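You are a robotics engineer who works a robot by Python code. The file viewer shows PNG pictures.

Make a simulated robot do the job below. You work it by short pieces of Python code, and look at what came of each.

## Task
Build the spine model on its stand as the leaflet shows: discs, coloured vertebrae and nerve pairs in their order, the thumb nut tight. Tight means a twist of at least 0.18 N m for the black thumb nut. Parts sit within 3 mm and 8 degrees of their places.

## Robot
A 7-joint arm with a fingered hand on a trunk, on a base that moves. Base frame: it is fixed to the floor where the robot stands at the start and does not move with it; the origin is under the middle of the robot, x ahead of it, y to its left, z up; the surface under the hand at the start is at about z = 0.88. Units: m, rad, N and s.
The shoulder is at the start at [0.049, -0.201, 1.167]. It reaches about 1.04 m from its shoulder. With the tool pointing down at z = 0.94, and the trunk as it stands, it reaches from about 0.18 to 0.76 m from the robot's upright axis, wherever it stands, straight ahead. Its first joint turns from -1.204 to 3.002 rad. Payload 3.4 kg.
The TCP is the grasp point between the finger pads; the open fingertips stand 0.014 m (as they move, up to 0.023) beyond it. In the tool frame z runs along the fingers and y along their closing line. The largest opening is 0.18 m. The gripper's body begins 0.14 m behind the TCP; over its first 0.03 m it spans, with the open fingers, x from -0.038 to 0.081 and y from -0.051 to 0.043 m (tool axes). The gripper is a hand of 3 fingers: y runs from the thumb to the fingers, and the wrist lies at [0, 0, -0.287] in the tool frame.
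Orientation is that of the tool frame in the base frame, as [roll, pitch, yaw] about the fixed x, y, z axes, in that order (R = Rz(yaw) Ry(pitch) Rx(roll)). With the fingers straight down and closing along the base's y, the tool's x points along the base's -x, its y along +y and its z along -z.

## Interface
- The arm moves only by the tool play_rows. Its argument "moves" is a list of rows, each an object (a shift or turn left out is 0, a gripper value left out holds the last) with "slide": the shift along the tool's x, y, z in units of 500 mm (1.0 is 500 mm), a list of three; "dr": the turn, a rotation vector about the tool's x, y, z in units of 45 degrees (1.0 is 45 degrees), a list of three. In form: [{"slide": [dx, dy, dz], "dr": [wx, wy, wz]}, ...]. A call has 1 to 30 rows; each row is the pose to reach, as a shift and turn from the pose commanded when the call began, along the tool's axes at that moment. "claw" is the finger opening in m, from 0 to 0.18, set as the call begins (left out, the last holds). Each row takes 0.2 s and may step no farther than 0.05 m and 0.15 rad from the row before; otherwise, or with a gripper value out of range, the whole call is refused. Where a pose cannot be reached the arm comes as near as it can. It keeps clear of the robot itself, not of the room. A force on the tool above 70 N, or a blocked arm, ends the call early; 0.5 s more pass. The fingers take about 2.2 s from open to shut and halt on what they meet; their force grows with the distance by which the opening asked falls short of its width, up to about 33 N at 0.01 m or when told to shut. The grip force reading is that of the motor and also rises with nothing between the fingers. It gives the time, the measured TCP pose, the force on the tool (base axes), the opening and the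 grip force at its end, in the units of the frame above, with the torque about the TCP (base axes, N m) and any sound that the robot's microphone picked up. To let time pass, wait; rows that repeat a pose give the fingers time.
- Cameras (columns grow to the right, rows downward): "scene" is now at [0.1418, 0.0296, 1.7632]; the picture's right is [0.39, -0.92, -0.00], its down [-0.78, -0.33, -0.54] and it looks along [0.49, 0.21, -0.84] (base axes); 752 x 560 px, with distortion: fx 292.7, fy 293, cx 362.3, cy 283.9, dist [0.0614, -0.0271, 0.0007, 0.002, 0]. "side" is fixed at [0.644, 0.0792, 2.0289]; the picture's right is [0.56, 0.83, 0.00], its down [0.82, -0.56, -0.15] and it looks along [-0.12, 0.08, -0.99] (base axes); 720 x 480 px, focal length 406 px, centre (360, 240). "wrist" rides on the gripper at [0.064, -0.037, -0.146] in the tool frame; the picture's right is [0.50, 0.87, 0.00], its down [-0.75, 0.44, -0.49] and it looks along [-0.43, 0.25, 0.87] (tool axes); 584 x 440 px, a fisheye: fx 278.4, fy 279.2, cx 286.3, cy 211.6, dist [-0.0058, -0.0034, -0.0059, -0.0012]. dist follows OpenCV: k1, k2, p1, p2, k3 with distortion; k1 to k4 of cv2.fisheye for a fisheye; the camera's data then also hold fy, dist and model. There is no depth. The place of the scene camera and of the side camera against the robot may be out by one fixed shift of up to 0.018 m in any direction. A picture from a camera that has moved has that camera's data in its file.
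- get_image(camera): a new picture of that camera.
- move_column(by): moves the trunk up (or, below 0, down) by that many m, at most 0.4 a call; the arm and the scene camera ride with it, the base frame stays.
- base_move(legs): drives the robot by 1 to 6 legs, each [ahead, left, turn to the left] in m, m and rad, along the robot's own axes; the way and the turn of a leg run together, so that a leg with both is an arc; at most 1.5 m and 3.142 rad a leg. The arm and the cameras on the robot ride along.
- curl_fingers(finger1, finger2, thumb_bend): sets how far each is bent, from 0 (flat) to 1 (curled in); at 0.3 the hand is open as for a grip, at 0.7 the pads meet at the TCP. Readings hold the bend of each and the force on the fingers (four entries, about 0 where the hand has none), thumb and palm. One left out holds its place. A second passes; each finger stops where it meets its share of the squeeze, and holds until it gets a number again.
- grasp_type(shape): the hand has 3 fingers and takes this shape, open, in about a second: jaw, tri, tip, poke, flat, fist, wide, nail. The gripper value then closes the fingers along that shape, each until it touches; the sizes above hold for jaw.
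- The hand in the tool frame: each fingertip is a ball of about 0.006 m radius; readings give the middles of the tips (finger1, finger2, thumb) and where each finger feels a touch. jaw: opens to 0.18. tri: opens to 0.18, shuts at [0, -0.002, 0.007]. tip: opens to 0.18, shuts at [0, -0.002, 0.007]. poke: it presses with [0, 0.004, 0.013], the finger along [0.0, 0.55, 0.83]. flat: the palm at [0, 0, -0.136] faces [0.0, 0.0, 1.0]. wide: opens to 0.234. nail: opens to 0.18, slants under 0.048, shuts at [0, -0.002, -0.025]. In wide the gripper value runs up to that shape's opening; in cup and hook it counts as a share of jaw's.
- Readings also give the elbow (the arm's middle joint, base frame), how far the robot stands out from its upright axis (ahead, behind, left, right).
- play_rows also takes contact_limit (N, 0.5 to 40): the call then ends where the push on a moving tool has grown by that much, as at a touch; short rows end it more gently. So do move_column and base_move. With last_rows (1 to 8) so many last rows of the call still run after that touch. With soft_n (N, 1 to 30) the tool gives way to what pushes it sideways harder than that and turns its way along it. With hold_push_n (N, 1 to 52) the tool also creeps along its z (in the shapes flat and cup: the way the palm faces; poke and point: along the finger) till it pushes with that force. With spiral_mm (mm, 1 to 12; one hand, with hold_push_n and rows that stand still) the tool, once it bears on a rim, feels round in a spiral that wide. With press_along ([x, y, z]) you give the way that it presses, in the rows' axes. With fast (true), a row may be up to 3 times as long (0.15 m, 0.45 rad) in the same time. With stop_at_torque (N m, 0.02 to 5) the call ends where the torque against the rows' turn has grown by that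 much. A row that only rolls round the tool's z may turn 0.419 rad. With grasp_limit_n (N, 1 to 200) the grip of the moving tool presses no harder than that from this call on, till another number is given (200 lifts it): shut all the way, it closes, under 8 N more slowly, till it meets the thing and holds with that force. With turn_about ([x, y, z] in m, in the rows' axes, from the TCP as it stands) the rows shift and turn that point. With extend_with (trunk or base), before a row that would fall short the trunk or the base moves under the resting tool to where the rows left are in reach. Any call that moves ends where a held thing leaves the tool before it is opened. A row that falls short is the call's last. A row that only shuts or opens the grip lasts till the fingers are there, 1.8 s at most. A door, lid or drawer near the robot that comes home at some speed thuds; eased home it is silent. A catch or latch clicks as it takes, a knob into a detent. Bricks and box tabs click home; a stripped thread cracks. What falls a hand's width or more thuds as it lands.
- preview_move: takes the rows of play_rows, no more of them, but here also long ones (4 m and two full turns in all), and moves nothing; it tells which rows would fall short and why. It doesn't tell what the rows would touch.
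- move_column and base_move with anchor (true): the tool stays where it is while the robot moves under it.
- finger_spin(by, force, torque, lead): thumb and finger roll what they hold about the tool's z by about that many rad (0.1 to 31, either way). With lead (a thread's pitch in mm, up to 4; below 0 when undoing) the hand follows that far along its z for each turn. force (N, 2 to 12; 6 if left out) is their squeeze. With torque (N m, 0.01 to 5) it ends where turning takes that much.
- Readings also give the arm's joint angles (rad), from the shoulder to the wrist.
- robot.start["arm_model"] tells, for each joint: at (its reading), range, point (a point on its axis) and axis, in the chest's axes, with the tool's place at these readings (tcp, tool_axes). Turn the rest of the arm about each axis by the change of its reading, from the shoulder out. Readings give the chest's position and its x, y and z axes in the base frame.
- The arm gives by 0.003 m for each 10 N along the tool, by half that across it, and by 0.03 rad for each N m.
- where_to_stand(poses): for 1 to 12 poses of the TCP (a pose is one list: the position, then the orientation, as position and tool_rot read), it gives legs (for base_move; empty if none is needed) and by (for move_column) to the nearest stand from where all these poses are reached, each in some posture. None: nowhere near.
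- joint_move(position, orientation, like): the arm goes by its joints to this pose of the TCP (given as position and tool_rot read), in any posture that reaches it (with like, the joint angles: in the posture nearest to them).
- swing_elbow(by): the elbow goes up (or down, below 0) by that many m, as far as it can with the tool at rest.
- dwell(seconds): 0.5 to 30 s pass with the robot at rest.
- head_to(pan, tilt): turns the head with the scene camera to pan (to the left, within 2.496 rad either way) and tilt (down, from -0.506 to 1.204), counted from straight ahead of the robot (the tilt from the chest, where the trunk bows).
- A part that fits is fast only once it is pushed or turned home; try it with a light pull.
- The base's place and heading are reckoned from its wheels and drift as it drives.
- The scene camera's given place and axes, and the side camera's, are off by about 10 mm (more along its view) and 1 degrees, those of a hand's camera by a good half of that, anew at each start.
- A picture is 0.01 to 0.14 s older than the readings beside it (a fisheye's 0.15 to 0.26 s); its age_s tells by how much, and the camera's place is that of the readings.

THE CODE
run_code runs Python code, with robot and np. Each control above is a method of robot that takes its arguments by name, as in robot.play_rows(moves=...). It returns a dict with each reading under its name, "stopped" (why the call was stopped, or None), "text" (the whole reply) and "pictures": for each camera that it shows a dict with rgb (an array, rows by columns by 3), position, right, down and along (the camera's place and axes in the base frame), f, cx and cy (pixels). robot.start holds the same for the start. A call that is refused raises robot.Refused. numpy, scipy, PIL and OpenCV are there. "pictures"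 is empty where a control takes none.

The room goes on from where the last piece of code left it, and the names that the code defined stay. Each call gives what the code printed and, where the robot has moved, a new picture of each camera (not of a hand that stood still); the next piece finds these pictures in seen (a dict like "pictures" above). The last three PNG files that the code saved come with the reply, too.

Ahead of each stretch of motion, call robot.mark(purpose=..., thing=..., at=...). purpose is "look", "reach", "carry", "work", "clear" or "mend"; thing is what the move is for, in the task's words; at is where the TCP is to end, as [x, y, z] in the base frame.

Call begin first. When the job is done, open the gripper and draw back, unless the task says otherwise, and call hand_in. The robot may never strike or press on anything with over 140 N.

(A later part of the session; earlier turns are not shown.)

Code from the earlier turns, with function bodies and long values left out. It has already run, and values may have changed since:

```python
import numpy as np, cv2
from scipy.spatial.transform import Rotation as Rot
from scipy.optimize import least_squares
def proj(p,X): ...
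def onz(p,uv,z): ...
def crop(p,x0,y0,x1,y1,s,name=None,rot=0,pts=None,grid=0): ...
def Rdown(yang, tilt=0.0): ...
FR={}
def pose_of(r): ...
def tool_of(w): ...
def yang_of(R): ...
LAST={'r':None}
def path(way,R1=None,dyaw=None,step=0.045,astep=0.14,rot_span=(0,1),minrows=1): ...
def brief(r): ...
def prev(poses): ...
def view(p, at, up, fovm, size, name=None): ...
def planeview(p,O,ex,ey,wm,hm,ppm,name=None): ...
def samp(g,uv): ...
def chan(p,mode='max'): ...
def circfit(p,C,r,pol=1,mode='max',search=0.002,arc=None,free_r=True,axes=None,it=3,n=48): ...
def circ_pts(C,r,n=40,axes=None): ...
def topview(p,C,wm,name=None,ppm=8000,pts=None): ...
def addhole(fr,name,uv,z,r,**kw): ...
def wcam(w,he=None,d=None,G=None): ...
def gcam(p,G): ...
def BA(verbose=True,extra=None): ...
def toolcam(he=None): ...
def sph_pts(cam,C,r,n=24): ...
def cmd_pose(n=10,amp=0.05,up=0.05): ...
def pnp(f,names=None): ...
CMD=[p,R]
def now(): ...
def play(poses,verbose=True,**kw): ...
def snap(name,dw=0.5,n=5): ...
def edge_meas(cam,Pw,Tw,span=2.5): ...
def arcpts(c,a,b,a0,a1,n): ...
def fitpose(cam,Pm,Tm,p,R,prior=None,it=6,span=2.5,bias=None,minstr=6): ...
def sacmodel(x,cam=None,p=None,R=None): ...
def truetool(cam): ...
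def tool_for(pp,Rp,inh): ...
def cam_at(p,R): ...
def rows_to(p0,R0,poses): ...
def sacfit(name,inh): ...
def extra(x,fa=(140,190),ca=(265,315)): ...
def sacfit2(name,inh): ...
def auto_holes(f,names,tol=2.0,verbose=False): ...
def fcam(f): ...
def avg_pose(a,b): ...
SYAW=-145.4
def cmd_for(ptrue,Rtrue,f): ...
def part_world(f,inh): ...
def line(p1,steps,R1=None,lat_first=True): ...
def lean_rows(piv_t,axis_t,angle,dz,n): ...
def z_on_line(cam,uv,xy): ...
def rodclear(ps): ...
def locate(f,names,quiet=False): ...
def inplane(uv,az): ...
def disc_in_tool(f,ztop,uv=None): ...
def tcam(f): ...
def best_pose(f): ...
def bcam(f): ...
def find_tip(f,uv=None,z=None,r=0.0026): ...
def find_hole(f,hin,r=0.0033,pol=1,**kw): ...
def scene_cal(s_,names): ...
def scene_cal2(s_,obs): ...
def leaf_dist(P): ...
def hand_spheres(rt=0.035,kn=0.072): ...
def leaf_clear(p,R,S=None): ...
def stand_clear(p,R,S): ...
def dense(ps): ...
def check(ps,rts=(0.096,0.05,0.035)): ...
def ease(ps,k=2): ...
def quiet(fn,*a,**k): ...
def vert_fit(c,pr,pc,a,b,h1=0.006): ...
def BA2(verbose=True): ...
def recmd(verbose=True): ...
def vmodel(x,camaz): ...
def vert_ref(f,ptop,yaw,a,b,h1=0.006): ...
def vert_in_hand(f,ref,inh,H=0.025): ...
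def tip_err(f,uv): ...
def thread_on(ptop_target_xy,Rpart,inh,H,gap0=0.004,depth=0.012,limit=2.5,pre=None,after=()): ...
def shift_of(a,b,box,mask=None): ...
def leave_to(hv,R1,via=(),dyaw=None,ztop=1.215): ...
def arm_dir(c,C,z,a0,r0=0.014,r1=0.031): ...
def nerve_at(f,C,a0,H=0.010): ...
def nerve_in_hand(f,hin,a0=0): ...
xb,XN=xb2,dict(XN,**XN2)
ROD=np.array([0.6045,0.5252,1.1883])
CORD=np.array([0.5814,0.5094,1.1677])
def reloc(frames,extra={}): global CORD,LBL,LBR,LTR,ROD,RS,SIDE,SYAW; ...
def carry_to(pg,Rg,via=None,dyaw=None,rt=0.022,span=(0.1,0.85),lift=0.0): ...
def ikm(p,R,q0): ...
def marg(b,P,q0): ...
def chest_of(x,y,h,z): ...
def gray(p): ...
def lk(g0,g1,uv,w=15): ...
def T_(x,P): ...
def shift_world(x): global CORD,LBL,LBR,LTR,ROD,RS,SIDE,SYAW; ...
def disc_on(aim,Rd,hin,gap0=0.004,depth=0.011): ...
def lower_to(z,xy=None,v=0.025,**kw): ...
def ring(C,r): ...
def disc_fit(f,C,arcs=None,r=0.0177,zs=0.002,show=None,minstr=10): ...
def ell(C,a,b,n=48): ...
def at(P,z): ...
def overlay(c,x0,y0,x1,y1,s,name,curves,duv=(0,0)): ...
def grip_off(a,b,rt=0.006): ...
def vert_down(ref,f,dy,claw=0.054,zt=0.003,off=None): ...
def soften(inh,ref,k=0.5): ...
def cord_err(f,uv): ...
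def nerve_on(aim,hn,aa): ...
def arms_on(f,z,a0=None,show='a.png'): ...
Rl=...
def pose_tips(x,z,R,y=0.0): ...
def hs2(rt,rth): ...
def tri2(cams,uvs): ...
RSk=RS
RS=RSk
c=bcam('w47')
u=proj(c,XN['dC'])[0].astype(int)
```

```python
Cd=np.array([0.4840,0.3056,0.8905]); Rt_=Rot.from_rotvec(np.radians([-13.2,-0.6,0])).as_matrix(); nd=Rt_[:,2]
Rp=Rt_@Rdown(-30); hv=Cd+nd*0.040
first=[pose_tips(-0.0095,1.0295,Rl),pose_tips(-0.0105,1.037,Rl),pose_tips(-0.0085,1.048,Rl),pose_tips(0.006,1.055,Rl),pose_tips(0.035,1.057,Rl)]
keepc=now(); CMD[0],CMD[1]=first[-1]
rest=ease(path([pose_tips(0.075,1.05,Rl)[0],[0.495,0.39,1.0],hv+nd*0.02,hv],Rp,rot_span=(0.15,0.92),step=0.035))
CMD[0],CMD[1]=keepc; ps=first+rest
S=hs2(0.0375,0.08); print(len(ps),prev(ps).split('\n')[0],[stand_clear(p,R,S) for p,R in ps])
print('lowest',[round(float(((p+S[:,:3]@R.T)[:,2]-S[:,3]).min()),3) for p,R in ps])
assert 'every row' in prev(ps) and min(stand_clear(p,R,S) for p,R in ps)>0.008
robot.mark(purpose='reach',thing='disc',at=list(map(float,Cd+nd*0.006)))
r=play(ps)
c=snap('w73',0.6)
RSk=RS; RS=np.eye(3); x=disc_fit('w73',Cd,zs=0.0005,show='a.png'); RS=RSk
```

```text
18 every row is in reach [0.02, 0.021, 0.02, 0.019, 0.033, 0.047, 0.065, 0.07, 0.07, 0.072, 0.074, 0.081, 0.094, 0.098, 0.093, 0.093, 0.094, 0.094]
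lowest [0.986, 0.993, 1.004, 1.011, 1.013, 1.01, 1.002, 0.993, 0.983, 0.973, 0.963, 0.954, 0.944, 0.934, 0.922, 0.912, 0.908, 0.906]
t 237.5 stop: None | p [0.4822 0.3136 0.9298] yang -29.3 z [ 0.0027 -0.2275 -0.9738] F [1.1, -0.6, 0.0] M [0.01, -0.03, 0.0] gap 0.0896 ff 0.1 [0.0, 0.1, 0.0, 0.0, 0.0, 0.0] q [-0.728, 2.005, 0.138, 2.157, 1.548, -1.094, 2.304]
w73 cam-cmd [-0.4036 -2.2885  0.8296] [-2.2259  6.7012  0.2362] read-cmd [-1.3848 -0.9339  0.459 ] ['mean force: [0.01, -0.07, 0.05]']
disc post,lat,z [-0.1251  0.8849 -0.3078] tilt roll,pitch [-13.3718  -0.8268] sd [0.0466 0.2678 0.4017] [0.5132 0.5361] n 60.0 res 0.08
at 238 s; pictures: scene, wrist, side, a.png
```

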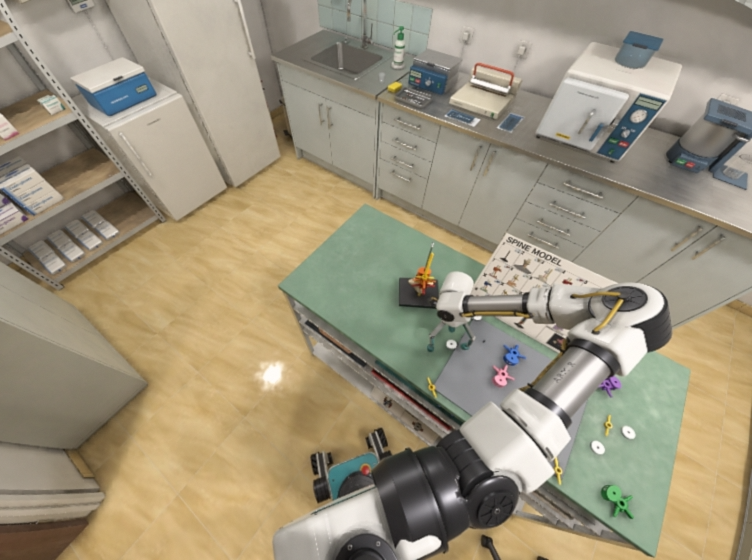

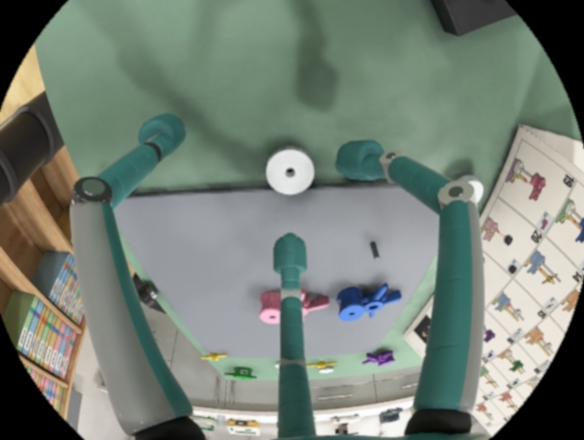

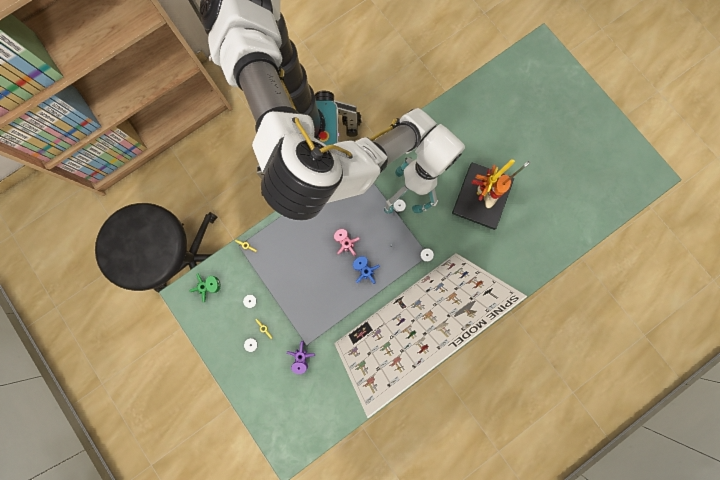

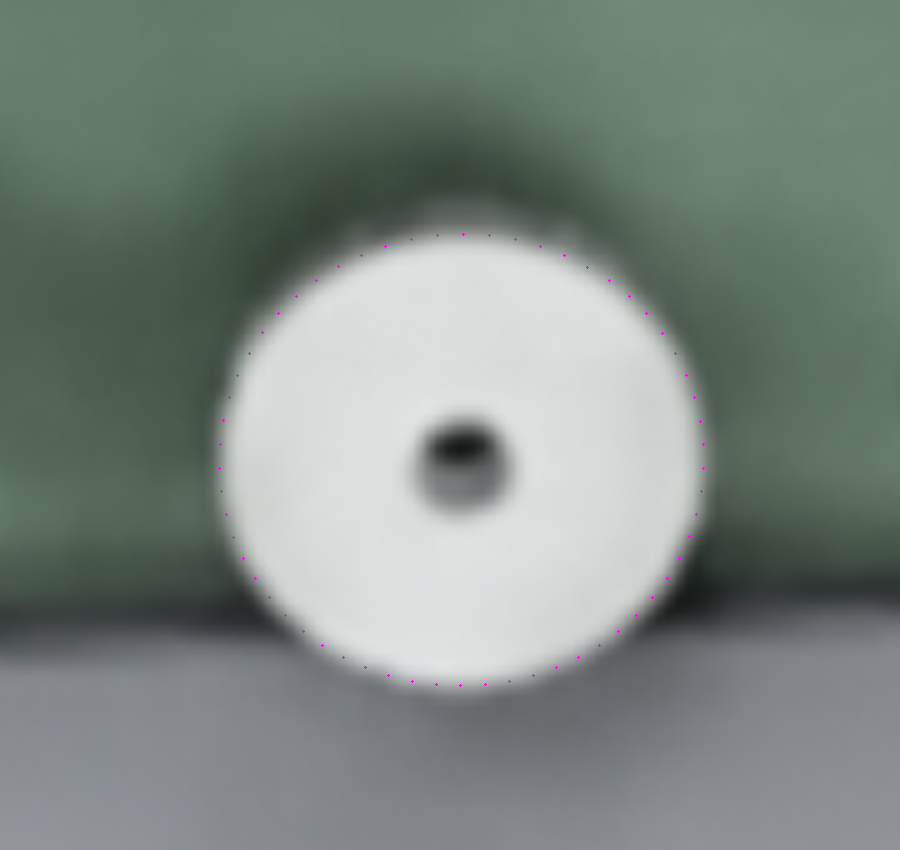

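```python
Cd2=Cd+[0.0002,0.0014,0]
r=play([(Cd2+nd*h,Rp) for h in (0.038,0.035,0.031,0.026,0.020,0.015,0.0115,0.0095)],claw=0.047)
print(r['fingertips'])
r=play([now()]*4,hold_push_n=4)
c=snap('w74',0); pt,Rt=tool_of(FR['w74']['pics']['wrist']); print(r['text'].split('\n')[-3:])
hd=find_hole('w74',np.array([0,0,0.006])); print('top centre in tool',Rt.T@(Cd2-pt)*1e3)
crop(c,220,130,360,250,7,'a.png')
```

```text
t 240.3 stop: None | p [0.4828 0.309  0.9002] yang -29.4 z [ 0.0044 -0.2263 -0.974 ] F [0.4, 0.2, 0.6] M [0.03, 0.0, 0.0] gap 0.0453 ff 0.0 [0.1, 0.0, 0.0, 0.1, 0.0, 0.0] q [-0.831, 2.012, 0.155, 2.131, 1.496, -1.031, 2.328]
[[0.0232, 0.0123, 0.0075], [-0.023, 0.0128, 0.0065], [0.0, -0.0294, 0.0068]]
t 241.4 stop: None | p [0.4831 0.3088 0.8982] yang -29.0 z [ 0.0049 -0.2258 -0.9742] F [-0.9, -0.7, 6.1] M [0.06, 0.11, 0.06] gap 0.0474 ff 0.1 [1.0, 0.0, 0.1, 0.0, 4.3, 0.0] q [-0.838, 2.012, 0.157, 2.128, 1.494, -1.026, 2.325]
   > mean force: [-0.4, -0.24, 2.7]
   > touch: [[0.0273, 0.0115, 0.0141], -, [0.0033, -0.0304, 0.0136]]
   cmd now [0.484  0.3086 0.8962] moved by [-0.0775 -0.5229 -3.5772] [0.2524 0.2948 0.2535] fit 0.86
w74 cam-cmd [-1.3544 -0.6182  2.6765] [0.564  7.0488 0.647 ] read-cmd [-0.9239  0.1536  2.0287] ['mean force: [-0.4, -0.24, 2.7]']
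['chest position: [-0.0968, 0.2604, 1.3434]', 'chest axes: [[0.5398, 0.8418, -0.006], [-0.8417, 0.5398, 0.0051], [0.0075, 0.0023, 1.0]]', 'head pan, tilt: [-0.3, 1.0]']
hole in tool [ 1.286 -1.618  6.   ] r 3.02 e 0.11
top centre in tool [1.5276 0.8535 8.368 ]
at 241 s; pictures: scene, wrist, side, a.png
```

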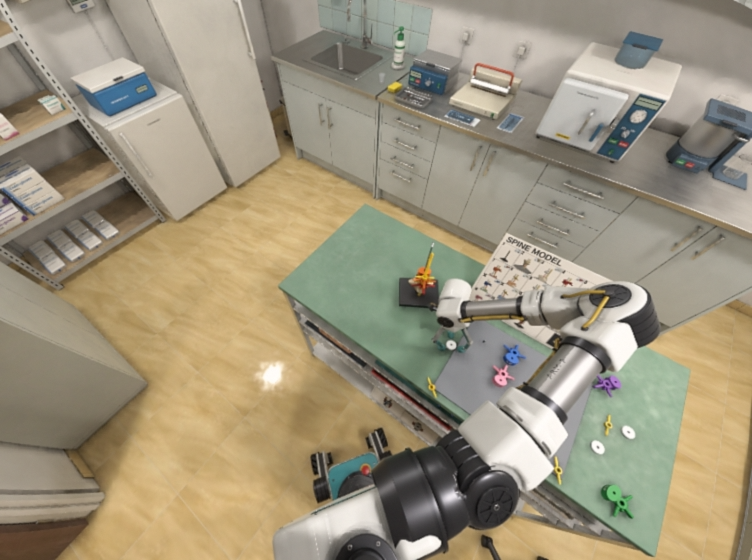

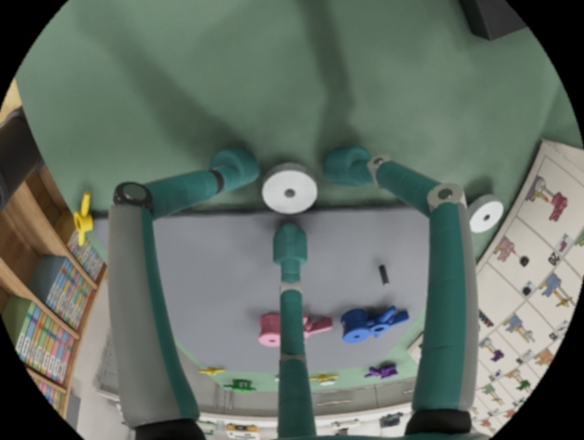

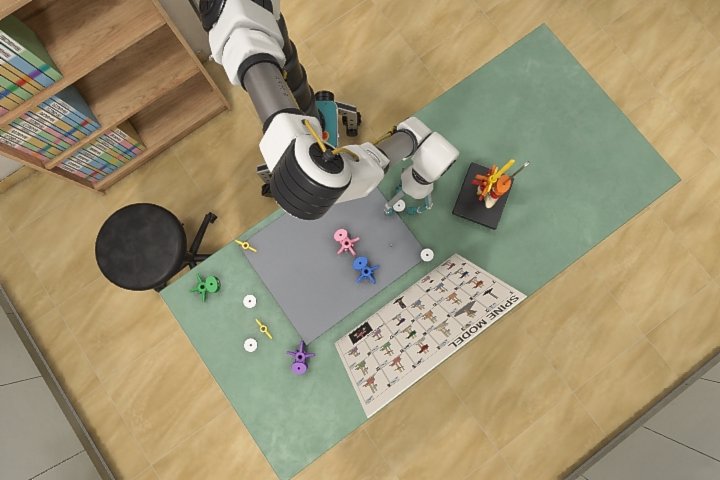

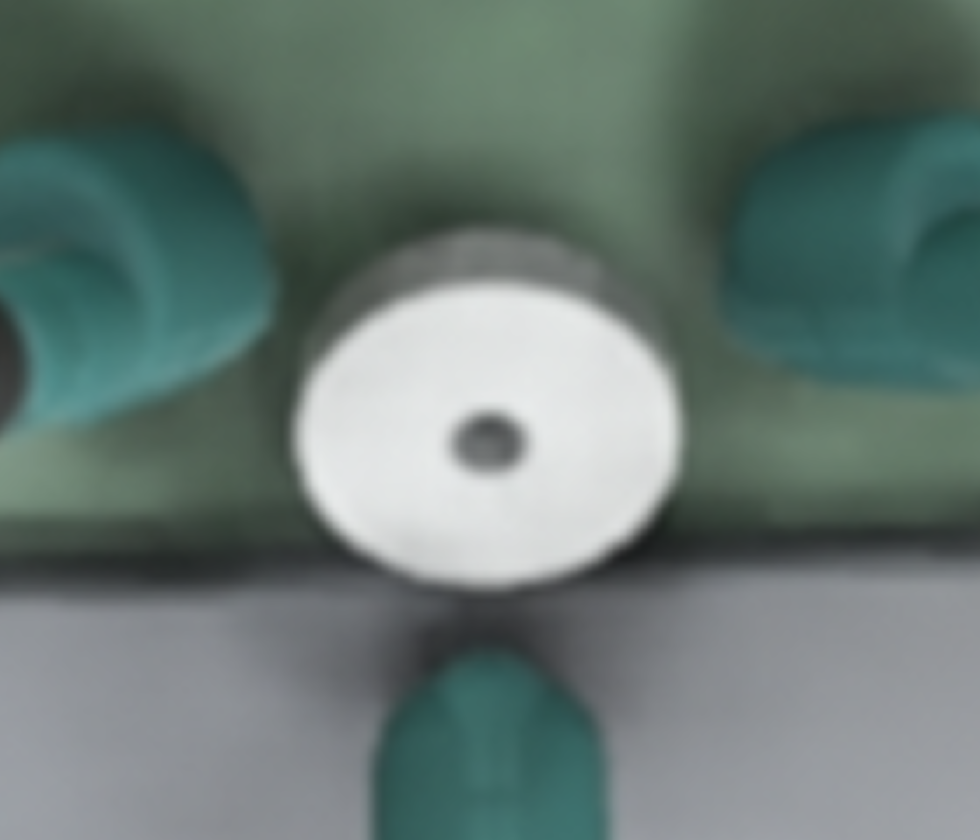

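```python
RSk=RS; RS=np.eye(3); x=disc_fit('w74',Cd+[0,0.002,-0.002],zs=0.003,show='a.png'); RS=RSk
print(Cd+[0,0.002,-0.002]+x[:3]); print(best_pose('w74')[0],pt)
ft=np.array(LAST['r']['fingertips']); print(pt+ft@Rt.T)
c3=bcam('w73'); c4=bcam('w74')
for cc,uv in ((c3,[240,190.5]),(c4,[240,212.5])): print(onz(cc,uv,0.8875))
```

```text
disc post,lat,z [-1.2072 -2.6509 -2.1269] tilt roll,pitch [ 0.1703 -0.2039] sd [0.0286 0.2159 0.2733] [0.2198 0.2283] n 60.0 res 0.05
[0.4828 0.3049 0.8864]
[0.4833 0.3083 0.8975] [0.4827 0.308  0.8988]
[[0.5081 0.3201 0.8889]
 [0.4823 0.2768 0.899 ]
 [0.4572 0.3207 0.8888]]
[0.4452 0.2879 0.8875]
[0.4494 0.2893 0.8875]
at 241 s; pictures: a.png
```

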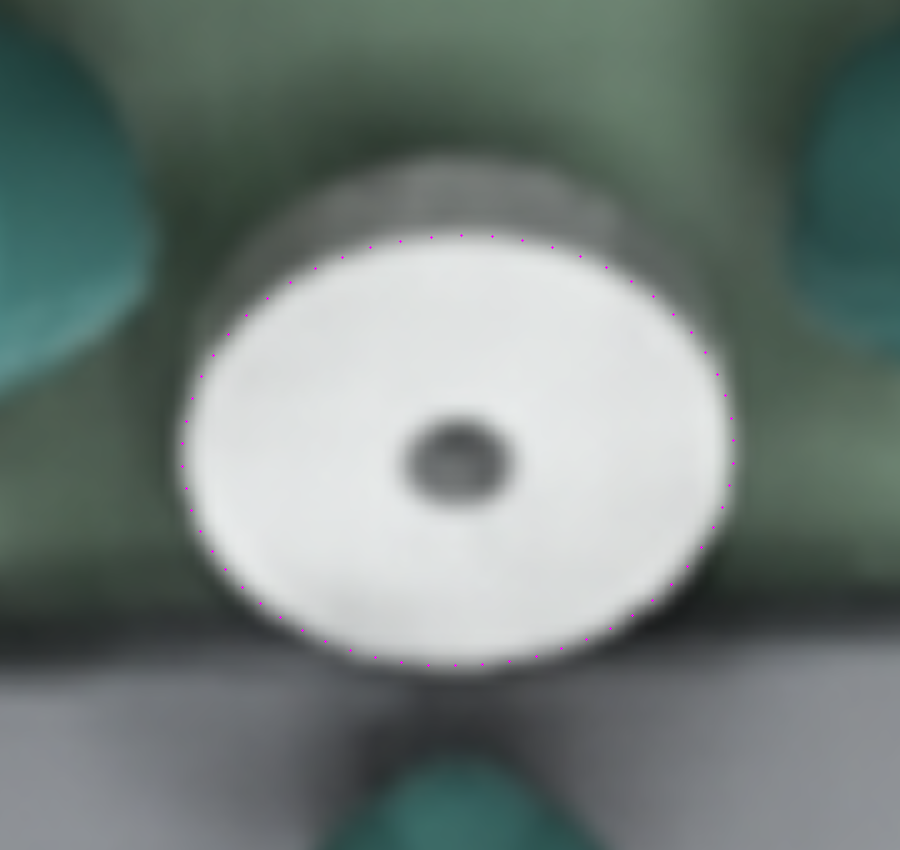

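```python
Cd=np.array([0.4834,0.3053,0.887]); g=np.array([Cd[0],Cd[1]+0.0075,0.8965]); R1=Rdown(30)
p0,R0=now()
ps=ease(path([p0+nd*0.011,[g[0],g[1]-0.001,0.911],[g[0],g[1],0.906]],R1,rot_span=(0.2,1.0),step=0.006),1)+[(g+[0,0,0.005],R1),(g+[0,0,0.002],R1)]
S=hand_spheres(0.03,0.066); print(len(ps),prev(ps).split('\n')[0],[round(float(((p+S[:,:3]@R.T)[:,2]-S[:,3]).min()),3) for p,R in ps])
robot.mark(purpose='mend',thing='disc',at=list(map(float,g)))
r=play(ps,claw=0.05)
r=play([now()]*5,hold_push_n=4)
c=snap('w75',0)
Ch,rel=disc_in_tool('w75',0.887)
crop(c,220,130,360,250,7,'a.png')
```

```text
13 every row is in reach [0.881, 0.884, 0.886, 0.888, 0.89, 0.892, 0.895, 0.894, 0.893, 0.892, 0.892, 0.887, 0.884]
t 244.5 stop: None | p [0.4829 0.3123 0.8974] yang 29.8 z [-0.0014 -0.0008 -1.    ] F [-0.7, 0.1, 0.3] M [-0.01, 0.0, -0.01] gap 0.0485 ff 0.0 [0.0, 0.0, 0.0, 0.0, 0.0, 0.0] q [-0.459, 1.876, -0.218, 2.211, 1.356, -0.853, 1.241]
t 246.0 stop: None | p [0.4827 0.3121 0.8943] yang 29.8 z [ 0.      0.0012 -1.    ] F [0.8, -1.0, 4.8] M [0.12, -0.02, 0.0] gap 0.051 ff 0.0 [3.5, 1.4, 0.0, 0.1, 0.0, 0.1] q [-0.478, 1.866, -0.202, 2.206, 1.342, -0.855, 1.246]
   > mean force: [0.05, 0.02, 2.04]
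   > touch: [[0.0268, 0.0158, 0.0142], [-0.0272, 0.0156, 0.0147], -]
   cmd now [0.4824 0.3124 0.8925] moved by [-1.0082 -0.3524 -6.0222] [-0.002  -0.1691 -0.0725] fit 0.96
w75 cam-cmd [ 1.3355 -1.2018  2.3979] [ 3.5502 -3.0335 -2.8475] read-cmd [ 0.3082 -0.3476  1.8222] ['mean force: [0.05, 0.02, 2.04]']
hole [0.4832 0.304  0.887 ] r 3.39 rel [-0.5589 -7.2898 -7.8757] tool [-6.0573 -4.147   7.848 ]
at 246 s; pictures: scene, wrist, side, a.png
```

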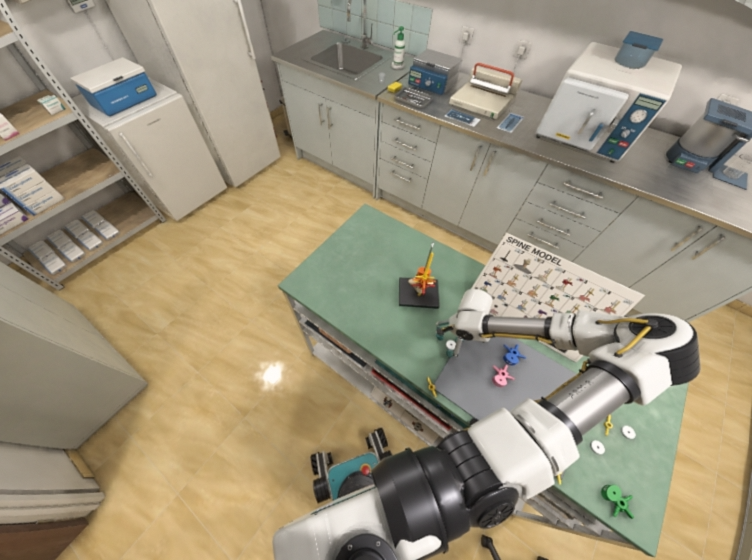

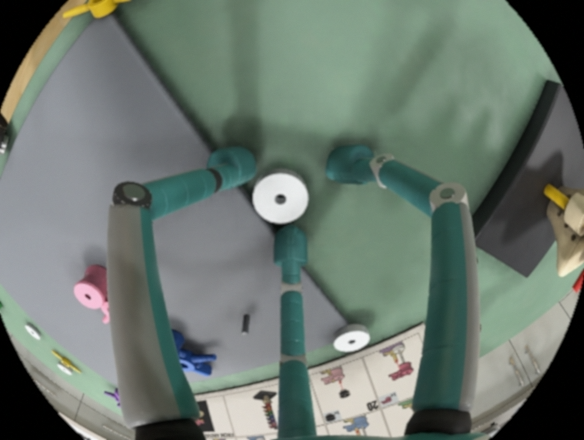

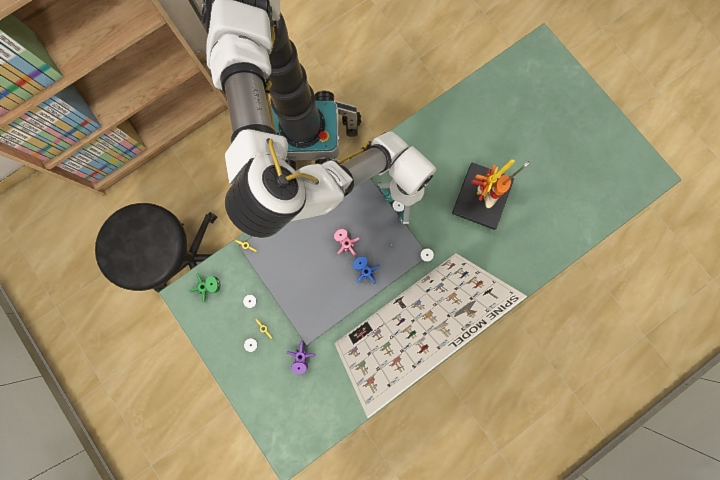

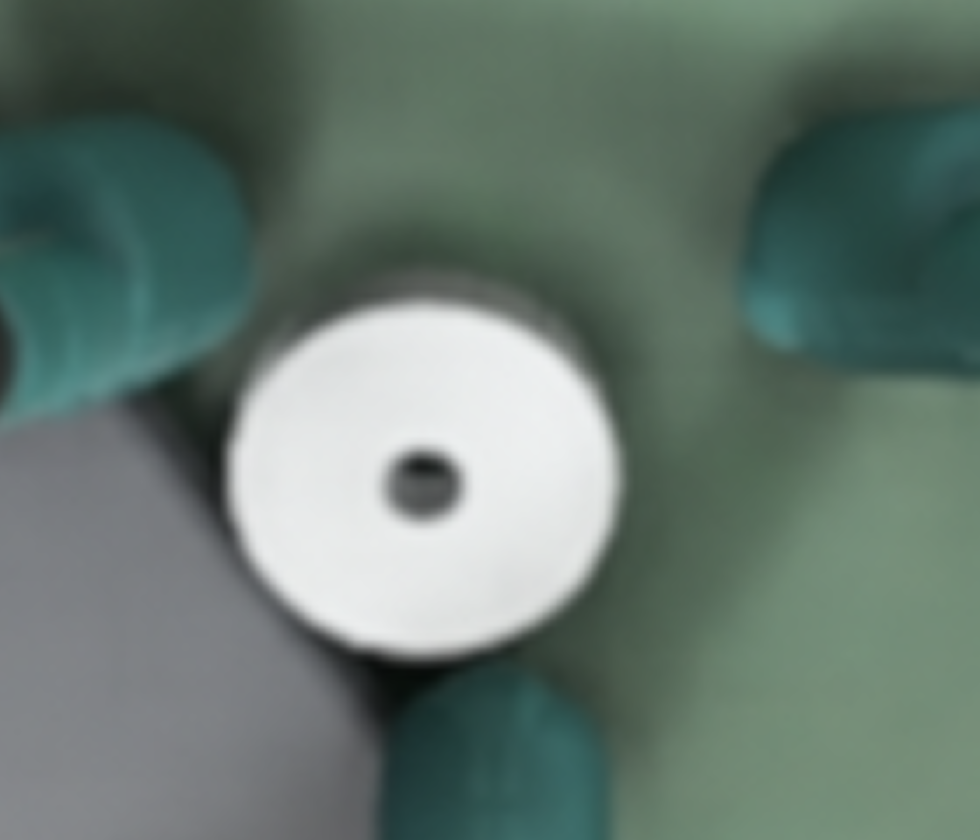

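```python
robot.mark(purpose='reach',thing='disc',at=list(map(float,now()[0])))
r=play([now()]*3,claw=0,grasp_limit_n=5,hold_push_n=4); print(r['fingertips'])
if min(np.array(r['finger forces'])[[0,1,4]])<2: r=play([now()]*3); print(r['fingertips'])
c=snap('w76',0); crop(c,220,130,360,250,7,'a.png')
robot.mark(purpose='carry',thing='disc',at=[float(ROD[0]),float(ROD[1]),1.058])
if min(np.array(r['finger forces'])[[0,1,4]])>2:
    r=play(line(now()[0]+[0,0.001,0],[-0.005,-0.008,-0.012]))
    c=snap('w77',0); crop(c,220,130,360,250,7,'b.png'); print(r['fingertips'])
```

```text
t 248.0 stop: None | p [0.4831 0.3143 0.8942] yang 29.9 z [ 0.002   0.0058 -1.    ] F [-0.5, 2.3, 5.6] M [0.1, 0.01, 0.03] gap 0.0368 ff 4.1 [5.9, 0.1, 0.0, 0.0, 0.0, 0.0] q [-0.48, 1.864, -0.201, 2.204, 1.342, -0.853, 1.244]
   > mean force: [0.06, 1.06, 3.87]
   > touch: [[0.0113, 0.006, 0.0131], -, -]
   cmd now [0.4826 0.313  0.8918] moved by [ 0.1896  0.5854 -0.6779] [ 0.0702 -0.0904  0.0587] fit 1.42
[[0.0112, 0.0072, 0.0065], [-0.0235, 0.0131, 0.0071], [-0.0001, -0.0285, 0.0069]]
t 248.9 stop: None | p [0.4831 0.3142 0.8938] yang 29.9 z [ 0.003  0.004 -1.   ] F [0.0, 2.9, 3.4] M [0.01, 0.01, 0.0] gap 0.0338 ff 5.2 [6.2, 4.5, 0.0, 0.0, 4.2, 0.0] q [-0.485, 1.864, -0.195, 2.203, 1.344, -0.855, 1.244]
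   > mean force: [0.09, 2.41, 3.54]
   > touch: [[0.0077, 0.0039, 0.0085], [-0.0173, 0.0091, 0.0095], [-0.0014, -0.0221, 0.007]]
[[0.0112, 0.0062, 0.0067], [-0.0198, 0.0115, 0.0068], [-0.0006, -0.0268, 0.0069]]
w76 cam-cmd [1.5332 0.2989 2.5545] [ 4.4597 -1.6163 -0.7013] read-cmd [0.5185 1.1671 2.    ] ['mean force: [0.09, 2.41, 3.54]']
t 250.1 stop: None | p [0.4817 0.3133 0.9176] yang 29.9 z [-0.0005 -0.0003 -1.    ] F [-0.5, -0.4, 0.6] M [-0.03, -0.02, -0.01] gap 0.0333 ff 4.9 [3.8, 3.7, 0.0, 0.0, 4.2, 0.0] q [-0.375, 1.913, -0.269, 2.234, 1.407, -0.857, 1.227]
   > touch: [[0.0068, 0.0024, 0.0068], [-0.0175, 0.008, 0.0061], [-0.0018, -0.0224, 0.0067]]
w77 cam-cmd [ 0.8982 -2.898   1.8396] [-0.5366 -1.6356 -1.7079] read-cmd [-0.8815 -0.7329  0.8   ] []
[[0.0095, 0.0057, 0.0074], [-0.0198, 0.0115, 0.0068], [-0.0006, -0.0268, 0.0069]]
at 250 s; pictures: scene, wrist, side, a.png, b.png
```

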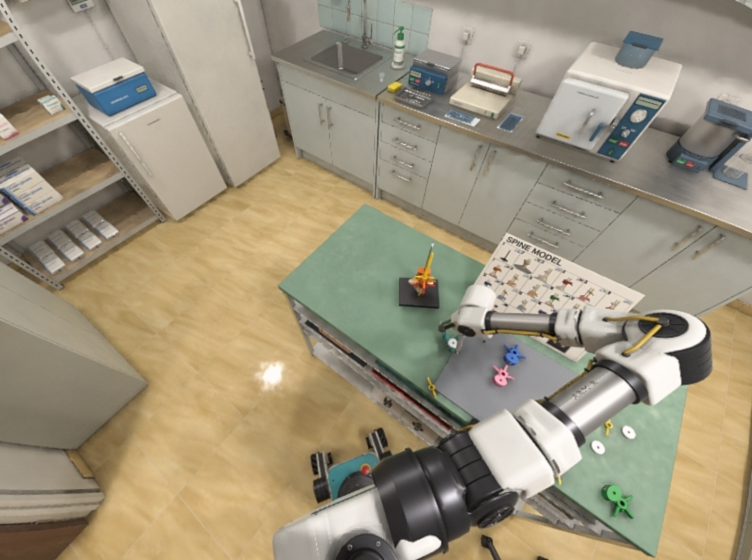

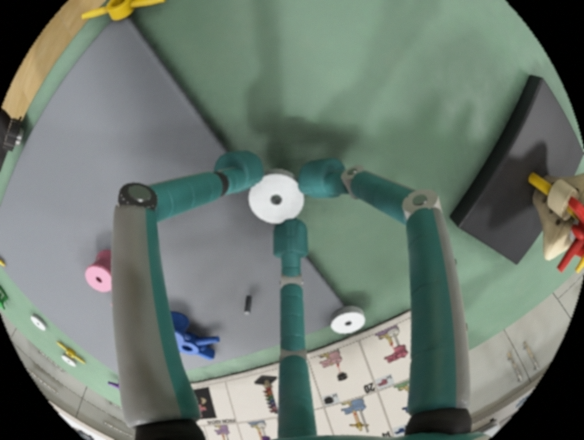

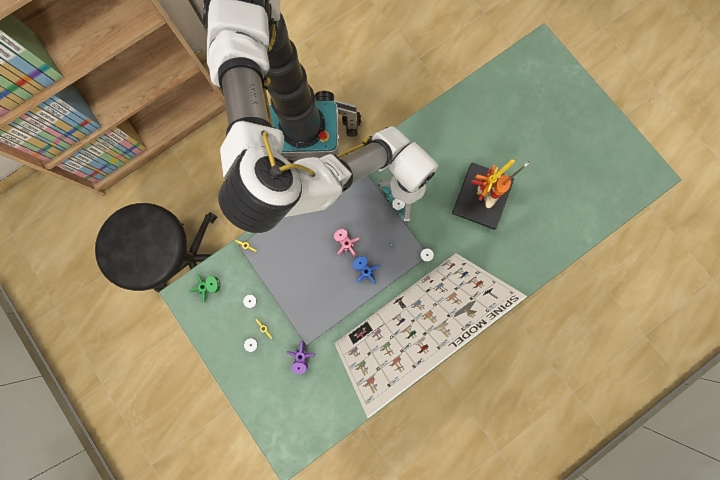

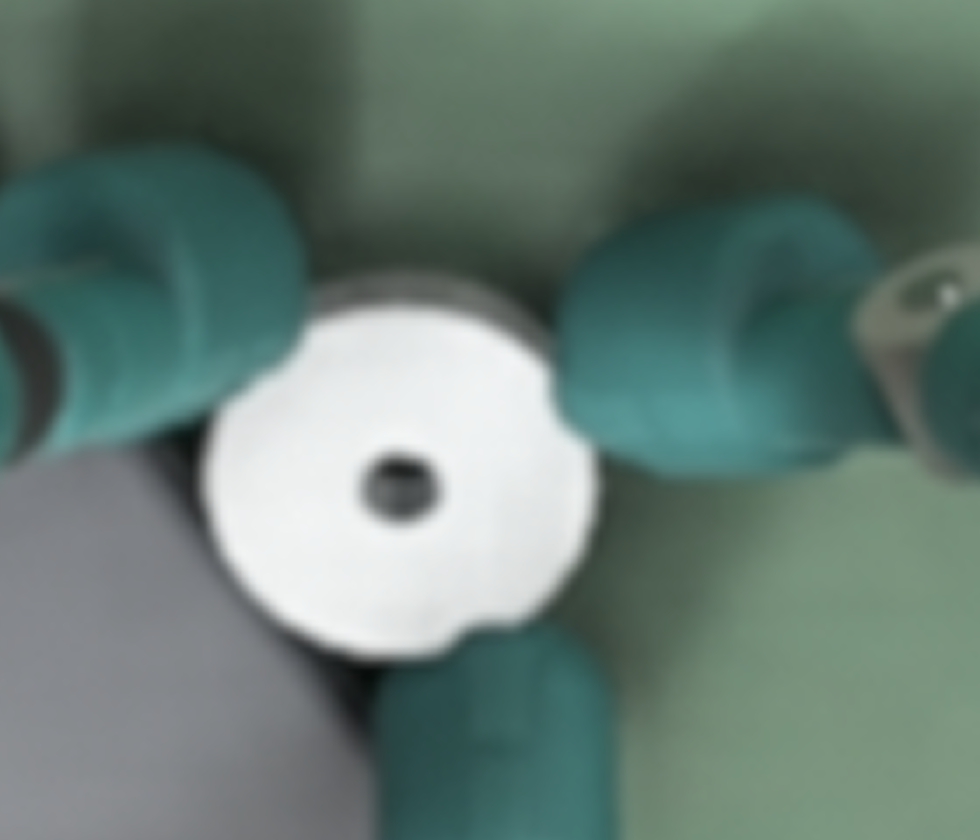

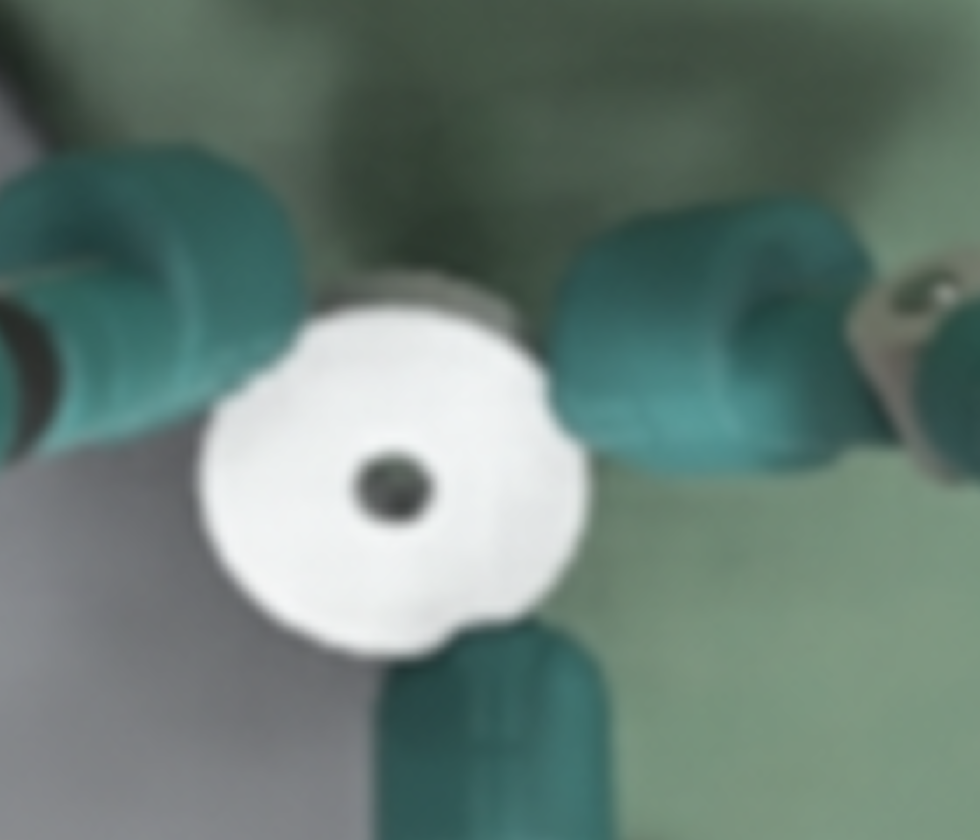

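```python
h6=find_hole('w76',np.array([-0.0075,-0.005,0.0069])); h7=find_hole('w77',h6)
c=snap('w78',1.0); h8=find_hole('w78',h7); brief(LAST['r']); print(LAST['r']['fingertips'])
def disc_tool_fit(f,hin,r=0.0177):
    q=tcam(f); x=np.zeros(5); az=np.radians(np.arange(0,360,6)); P0_=r*np.c_[np.cos(az),np.sin(az),0*az]; T0_=np.c_[-np.sin(az),np.cos(az),0*az]
    def m(x):
        R=Rot.from_rotvec([x[3],x[4],0]).as_matrix(); return hin+x[:3]+P0_@R.T,T0_@R.T
    wh=q['rgb'].astype(float).min(2)
    for k in range(6):
        P,T1=m(x); u=proj(q,P); t=proj(q,P+1e-4*T1)-u; t/=np.linalg.norm(t,axis=1)[:,None]; n=np.c_[t[:,1],-t[:,0]]; n*=np.sign(((u-u.mean(0))*n).sum(1))[:,None]
        s=np.linspace(-3,3,61); tg=[]; wt=[]
        for ui,ni in zip(u,n):
            y=samp(wh,ui+s[:,None]*ni); hi=y[:8].mean(); lo=y[-8:].mean(); g=-np.gradient(y,s); g=np.clip(g-0.4*g.max(),0,None)
            tg.append(ui+ni*(g*s).sum()/max(g.sum(),1e-6)); wt.append(float(hi>165 and hi-lo>30))
        tg=np.array(tg); wt=np.array(wt)
        so=least_squares(lambda y:np.r_[wt*((proj(q,m(y)[0])-tg)*n).sum(1)/0.15,y[2]/0.001],x,loss='cauchy',x_scale=1e-3); x=so.x
    print(f,'disc in tool',(hin+x[:3])*1e3,'tilt',np.degrees(x[3:]),'n',wt.sum()); return x
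for f,h in (('w48',np.array([0.0005,-0.0002,0.0067])),('w76',h6),('w77',h7),('w78',h8)): disc_tool_fit(f,h)
```

```text
hole in tool [-6.9489 -6.0477  6.9   ] r 3.36 e 0.06
hole in tool [-7.1784 -6.5806  6.9   ] r 3.38 e 0.03
w78 cam-cmd [ 0.9345 -2.6616  1.6278] [-1.0102 -1.1787 -1.6202] read-cmd [-0.7815 -0.4329  0.5   ] ['mean force: [0.32, -0.09, 0.11]']
hole in tool [-7.1787 -6.5928  6.9   ] r 3.39 e 0.03
t 251.1 stop: None | p [0.4818 0.3136 0.9173] yang 29.9 z [-0.0005 -0.0003 -1.    ] F [-0.1, 1.2, 0.0] M [-0.01, 0.01, 0.03] gap 0.0333 ff 4.9 [3.8, 3.9, 0.0, 0.0, 4.3, 0.1] q [-0.379, 1.911, -0.265, 2.232, 1.407, -0.859, 1.225]
   > mean force: [0.32, -0.09, 0.11]
   > touch: [[0.0073, 0.003, 0.0074], [-0.0176, 0.0078, 0.0067], [-0.0014, -0.0221, 0.007]]
[[0.0095, 0.0057, 0.0074], [-0.0198, 0.0115, 0.0068], [-0.0006, -0.0268, 0.0069]]
w48 disc in tool [-0.6266  0.5759  9.4154] tilt [-0.0177  0.0012] n 54.0
w76 disc in tool [-7.3924 -5.8022  7.8824] tilt [-0.3639 -0.1202] n 55.0
w77 disc in tool [-8.1494 -6.1201  8.9582] tilt [-0.7005  0.3011] n 57.0
w78 disc in tool [-8.1026 -6.13    8.8568] tilt [-0.5793  0.2986] n 54.0
at 251 s; pictures: scene, wrist, side
```

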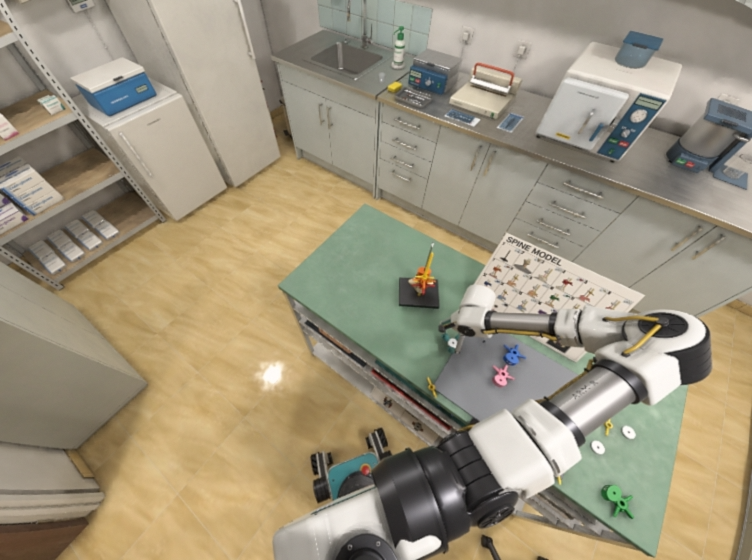

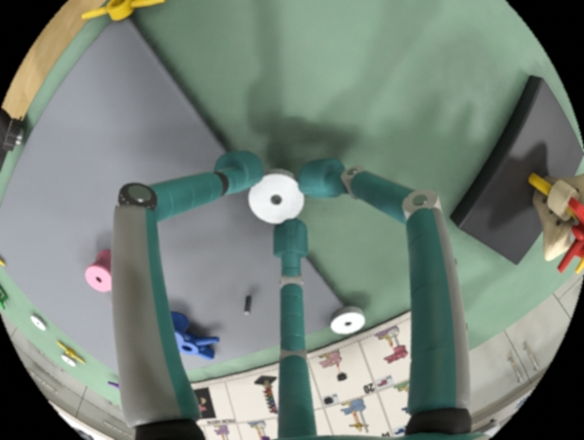

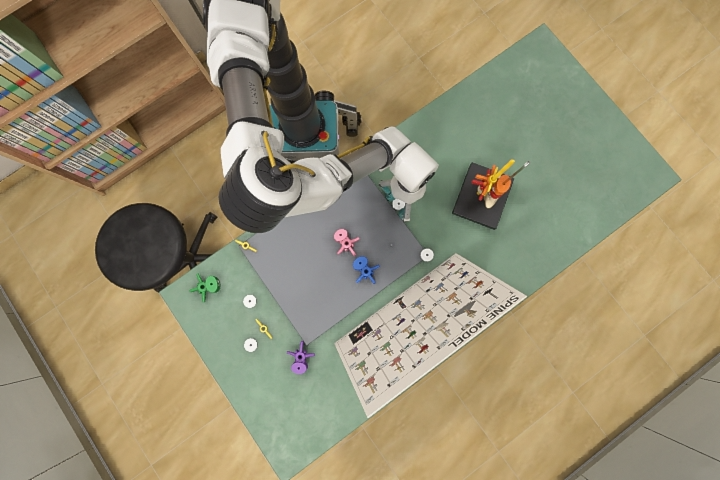

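```python
hin=h8; Rd=Rdown(SYAW+120); pg=ROD+[0,0,0.0075+0.013]-Rd@hin; p0=now()[0]
ps=carry_to(pg+[-0.010,-0.026,0],Rd,via=[p0+[0.01,0.015,0.09],[0.525,0.385,1.15],[0.572,0.458,pg[2]+0.002]],rt=0.028)
r=play(ps)
c=snap('w79',0.8); hin=find_hole('w79',hin)
u=proj(bcam('w79'),np.array([ROD,CORD])); print(u)
crop(c,230,80,350,230,7,'a.png',pts=u)
```

```text
13 every row is in reach
 r 0.028 stand 0.02 leaf 0.1631
t 254.2 stop: None | p [0.6014 0.5021 1.2145] yang -25.4 z [-0.0032  0.0015 -1.    ] F [0.0, 0.1, -0.1] M [0.02, 0.01, 0.02] gap 0.034 ff 5.4 [3.7, 3.8, 0.0, 0.1, 4.1, 0.1] q [-0.653, 2.334, 0.539, 1.464, 2.183, -1.4, 1.73]
   > touch: [[0.0066, 0.0032, 0.0076], [-0.0181, 0.0094, 0.0075], [-0.0012, -0.0211, 0.0065]]
w79 cam-cmd [ 0.1846 -2.2617 -0.7703] [-1.9104  3.3499  2.0816] read-cmd [-0.482  -0.2433 -1.0929] ['mean force: [-0.23, -0.13, 0.15]']
hole in tool [-7.6102 -6.0495  6.9   ] r 3.40 e 0.27
[[294.2044 149.6871]
 [260.3916 159.7113]]
at 255 s; pictures: scene, wrist, side, a.png
```

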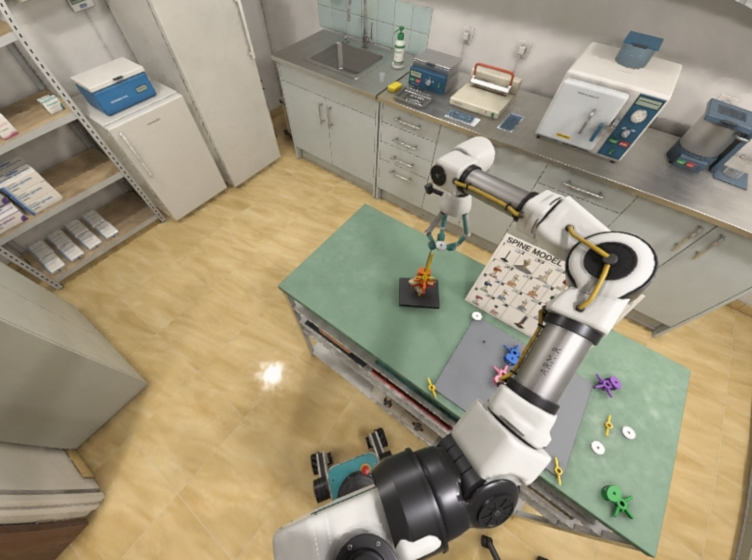

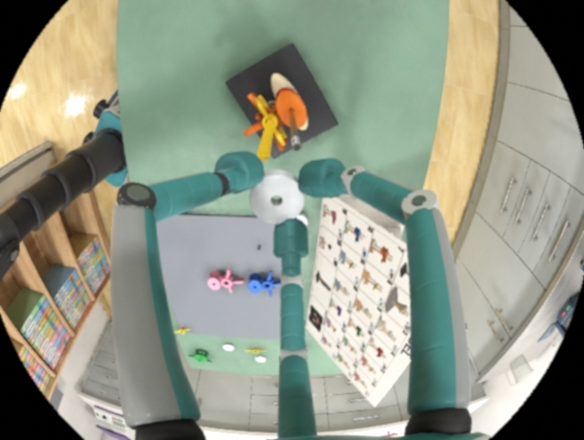

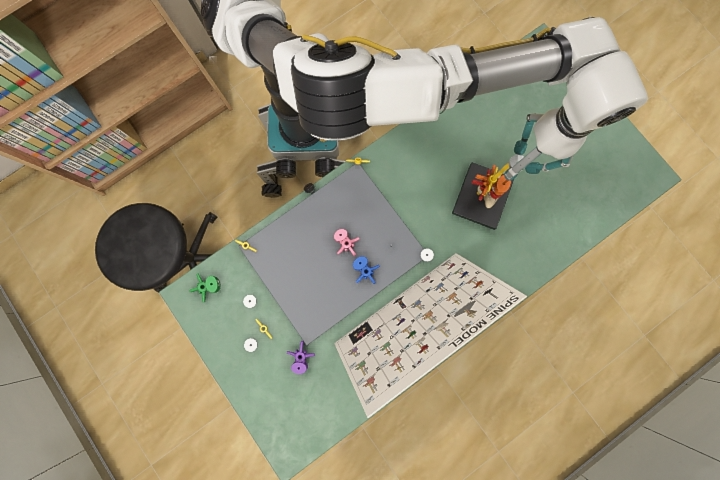

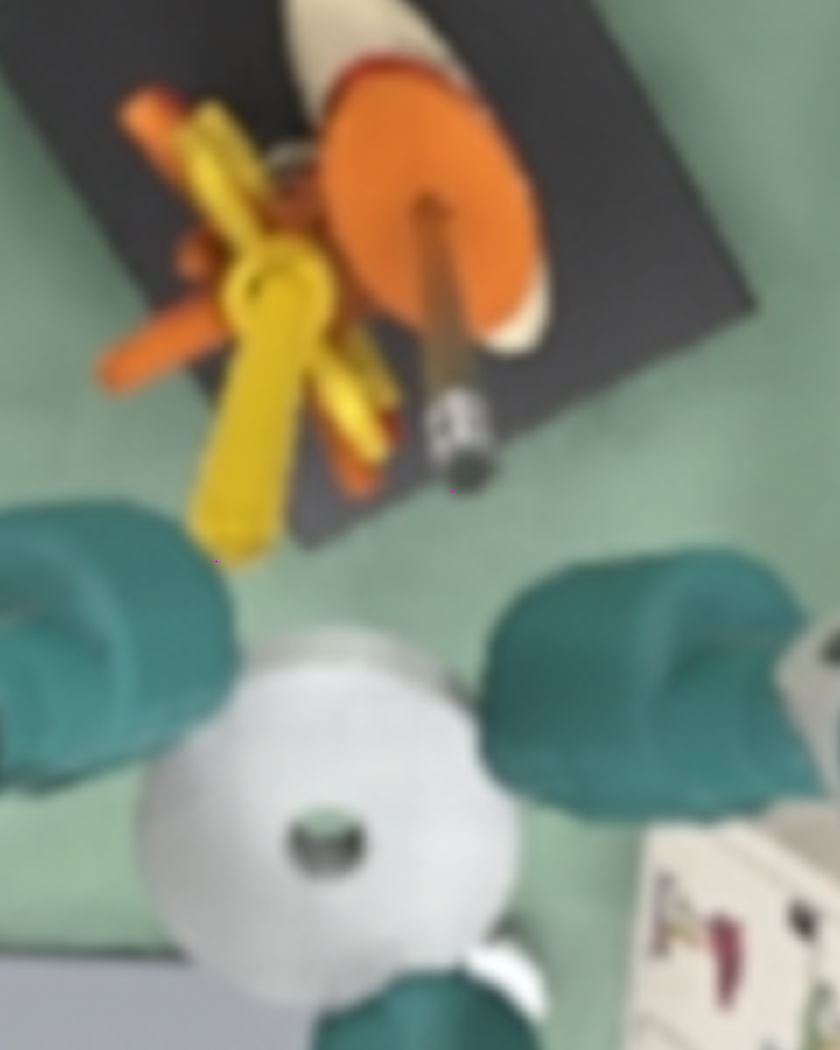

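```python
e=tip_err('w79',[296.2,146.4]); e_m25=np.array([0.0007,0.0023,0])
hin=0.3*h8+0.7*hin
r=disc_on(ROD+0.5*e+0.3*e_m25,Rd,hin)
c=snap('w80',0); crop(c,225,140,345,240,8,'a.png'); find_hole('w80',hin)
```

```text
tip seen, in commanded coordinates, minus ROD [1.0354 3.38   0.    ]
t 258.9 stop: None | p [0.6128 0.5317 1.1909] yang -25.4 z [-0.0014  0.0007 -1.    ] F [1.5, 0.7, -0.5] M [-0.01, 0.02, 0.02] gap 0.034 ff 5.1 [4.0, 3.5, 0.0, 0.1, 4.1, 0.0] q [-0.766, 2.388, 0.576, 1.367, 2.196, -1.365, 1.702]
   > touch: [[0.0067, 0.0036, 0.0072], [-0.0181, 0.0092, 0.0066], [-0.0011, -0.0225, 0.0059]]
w80 cam-cmd [ 0.392  -2.9043  0.4386] [-0.7146  3.7661  1.8543] read-cmd [ 0.4035  0.5404 -0.3929] []
hole in tool [-7.774  -6.0171  6.9   ] r 3.48 e 0.17
at 259 s; pictures: scene, wrist, side, a.png
```

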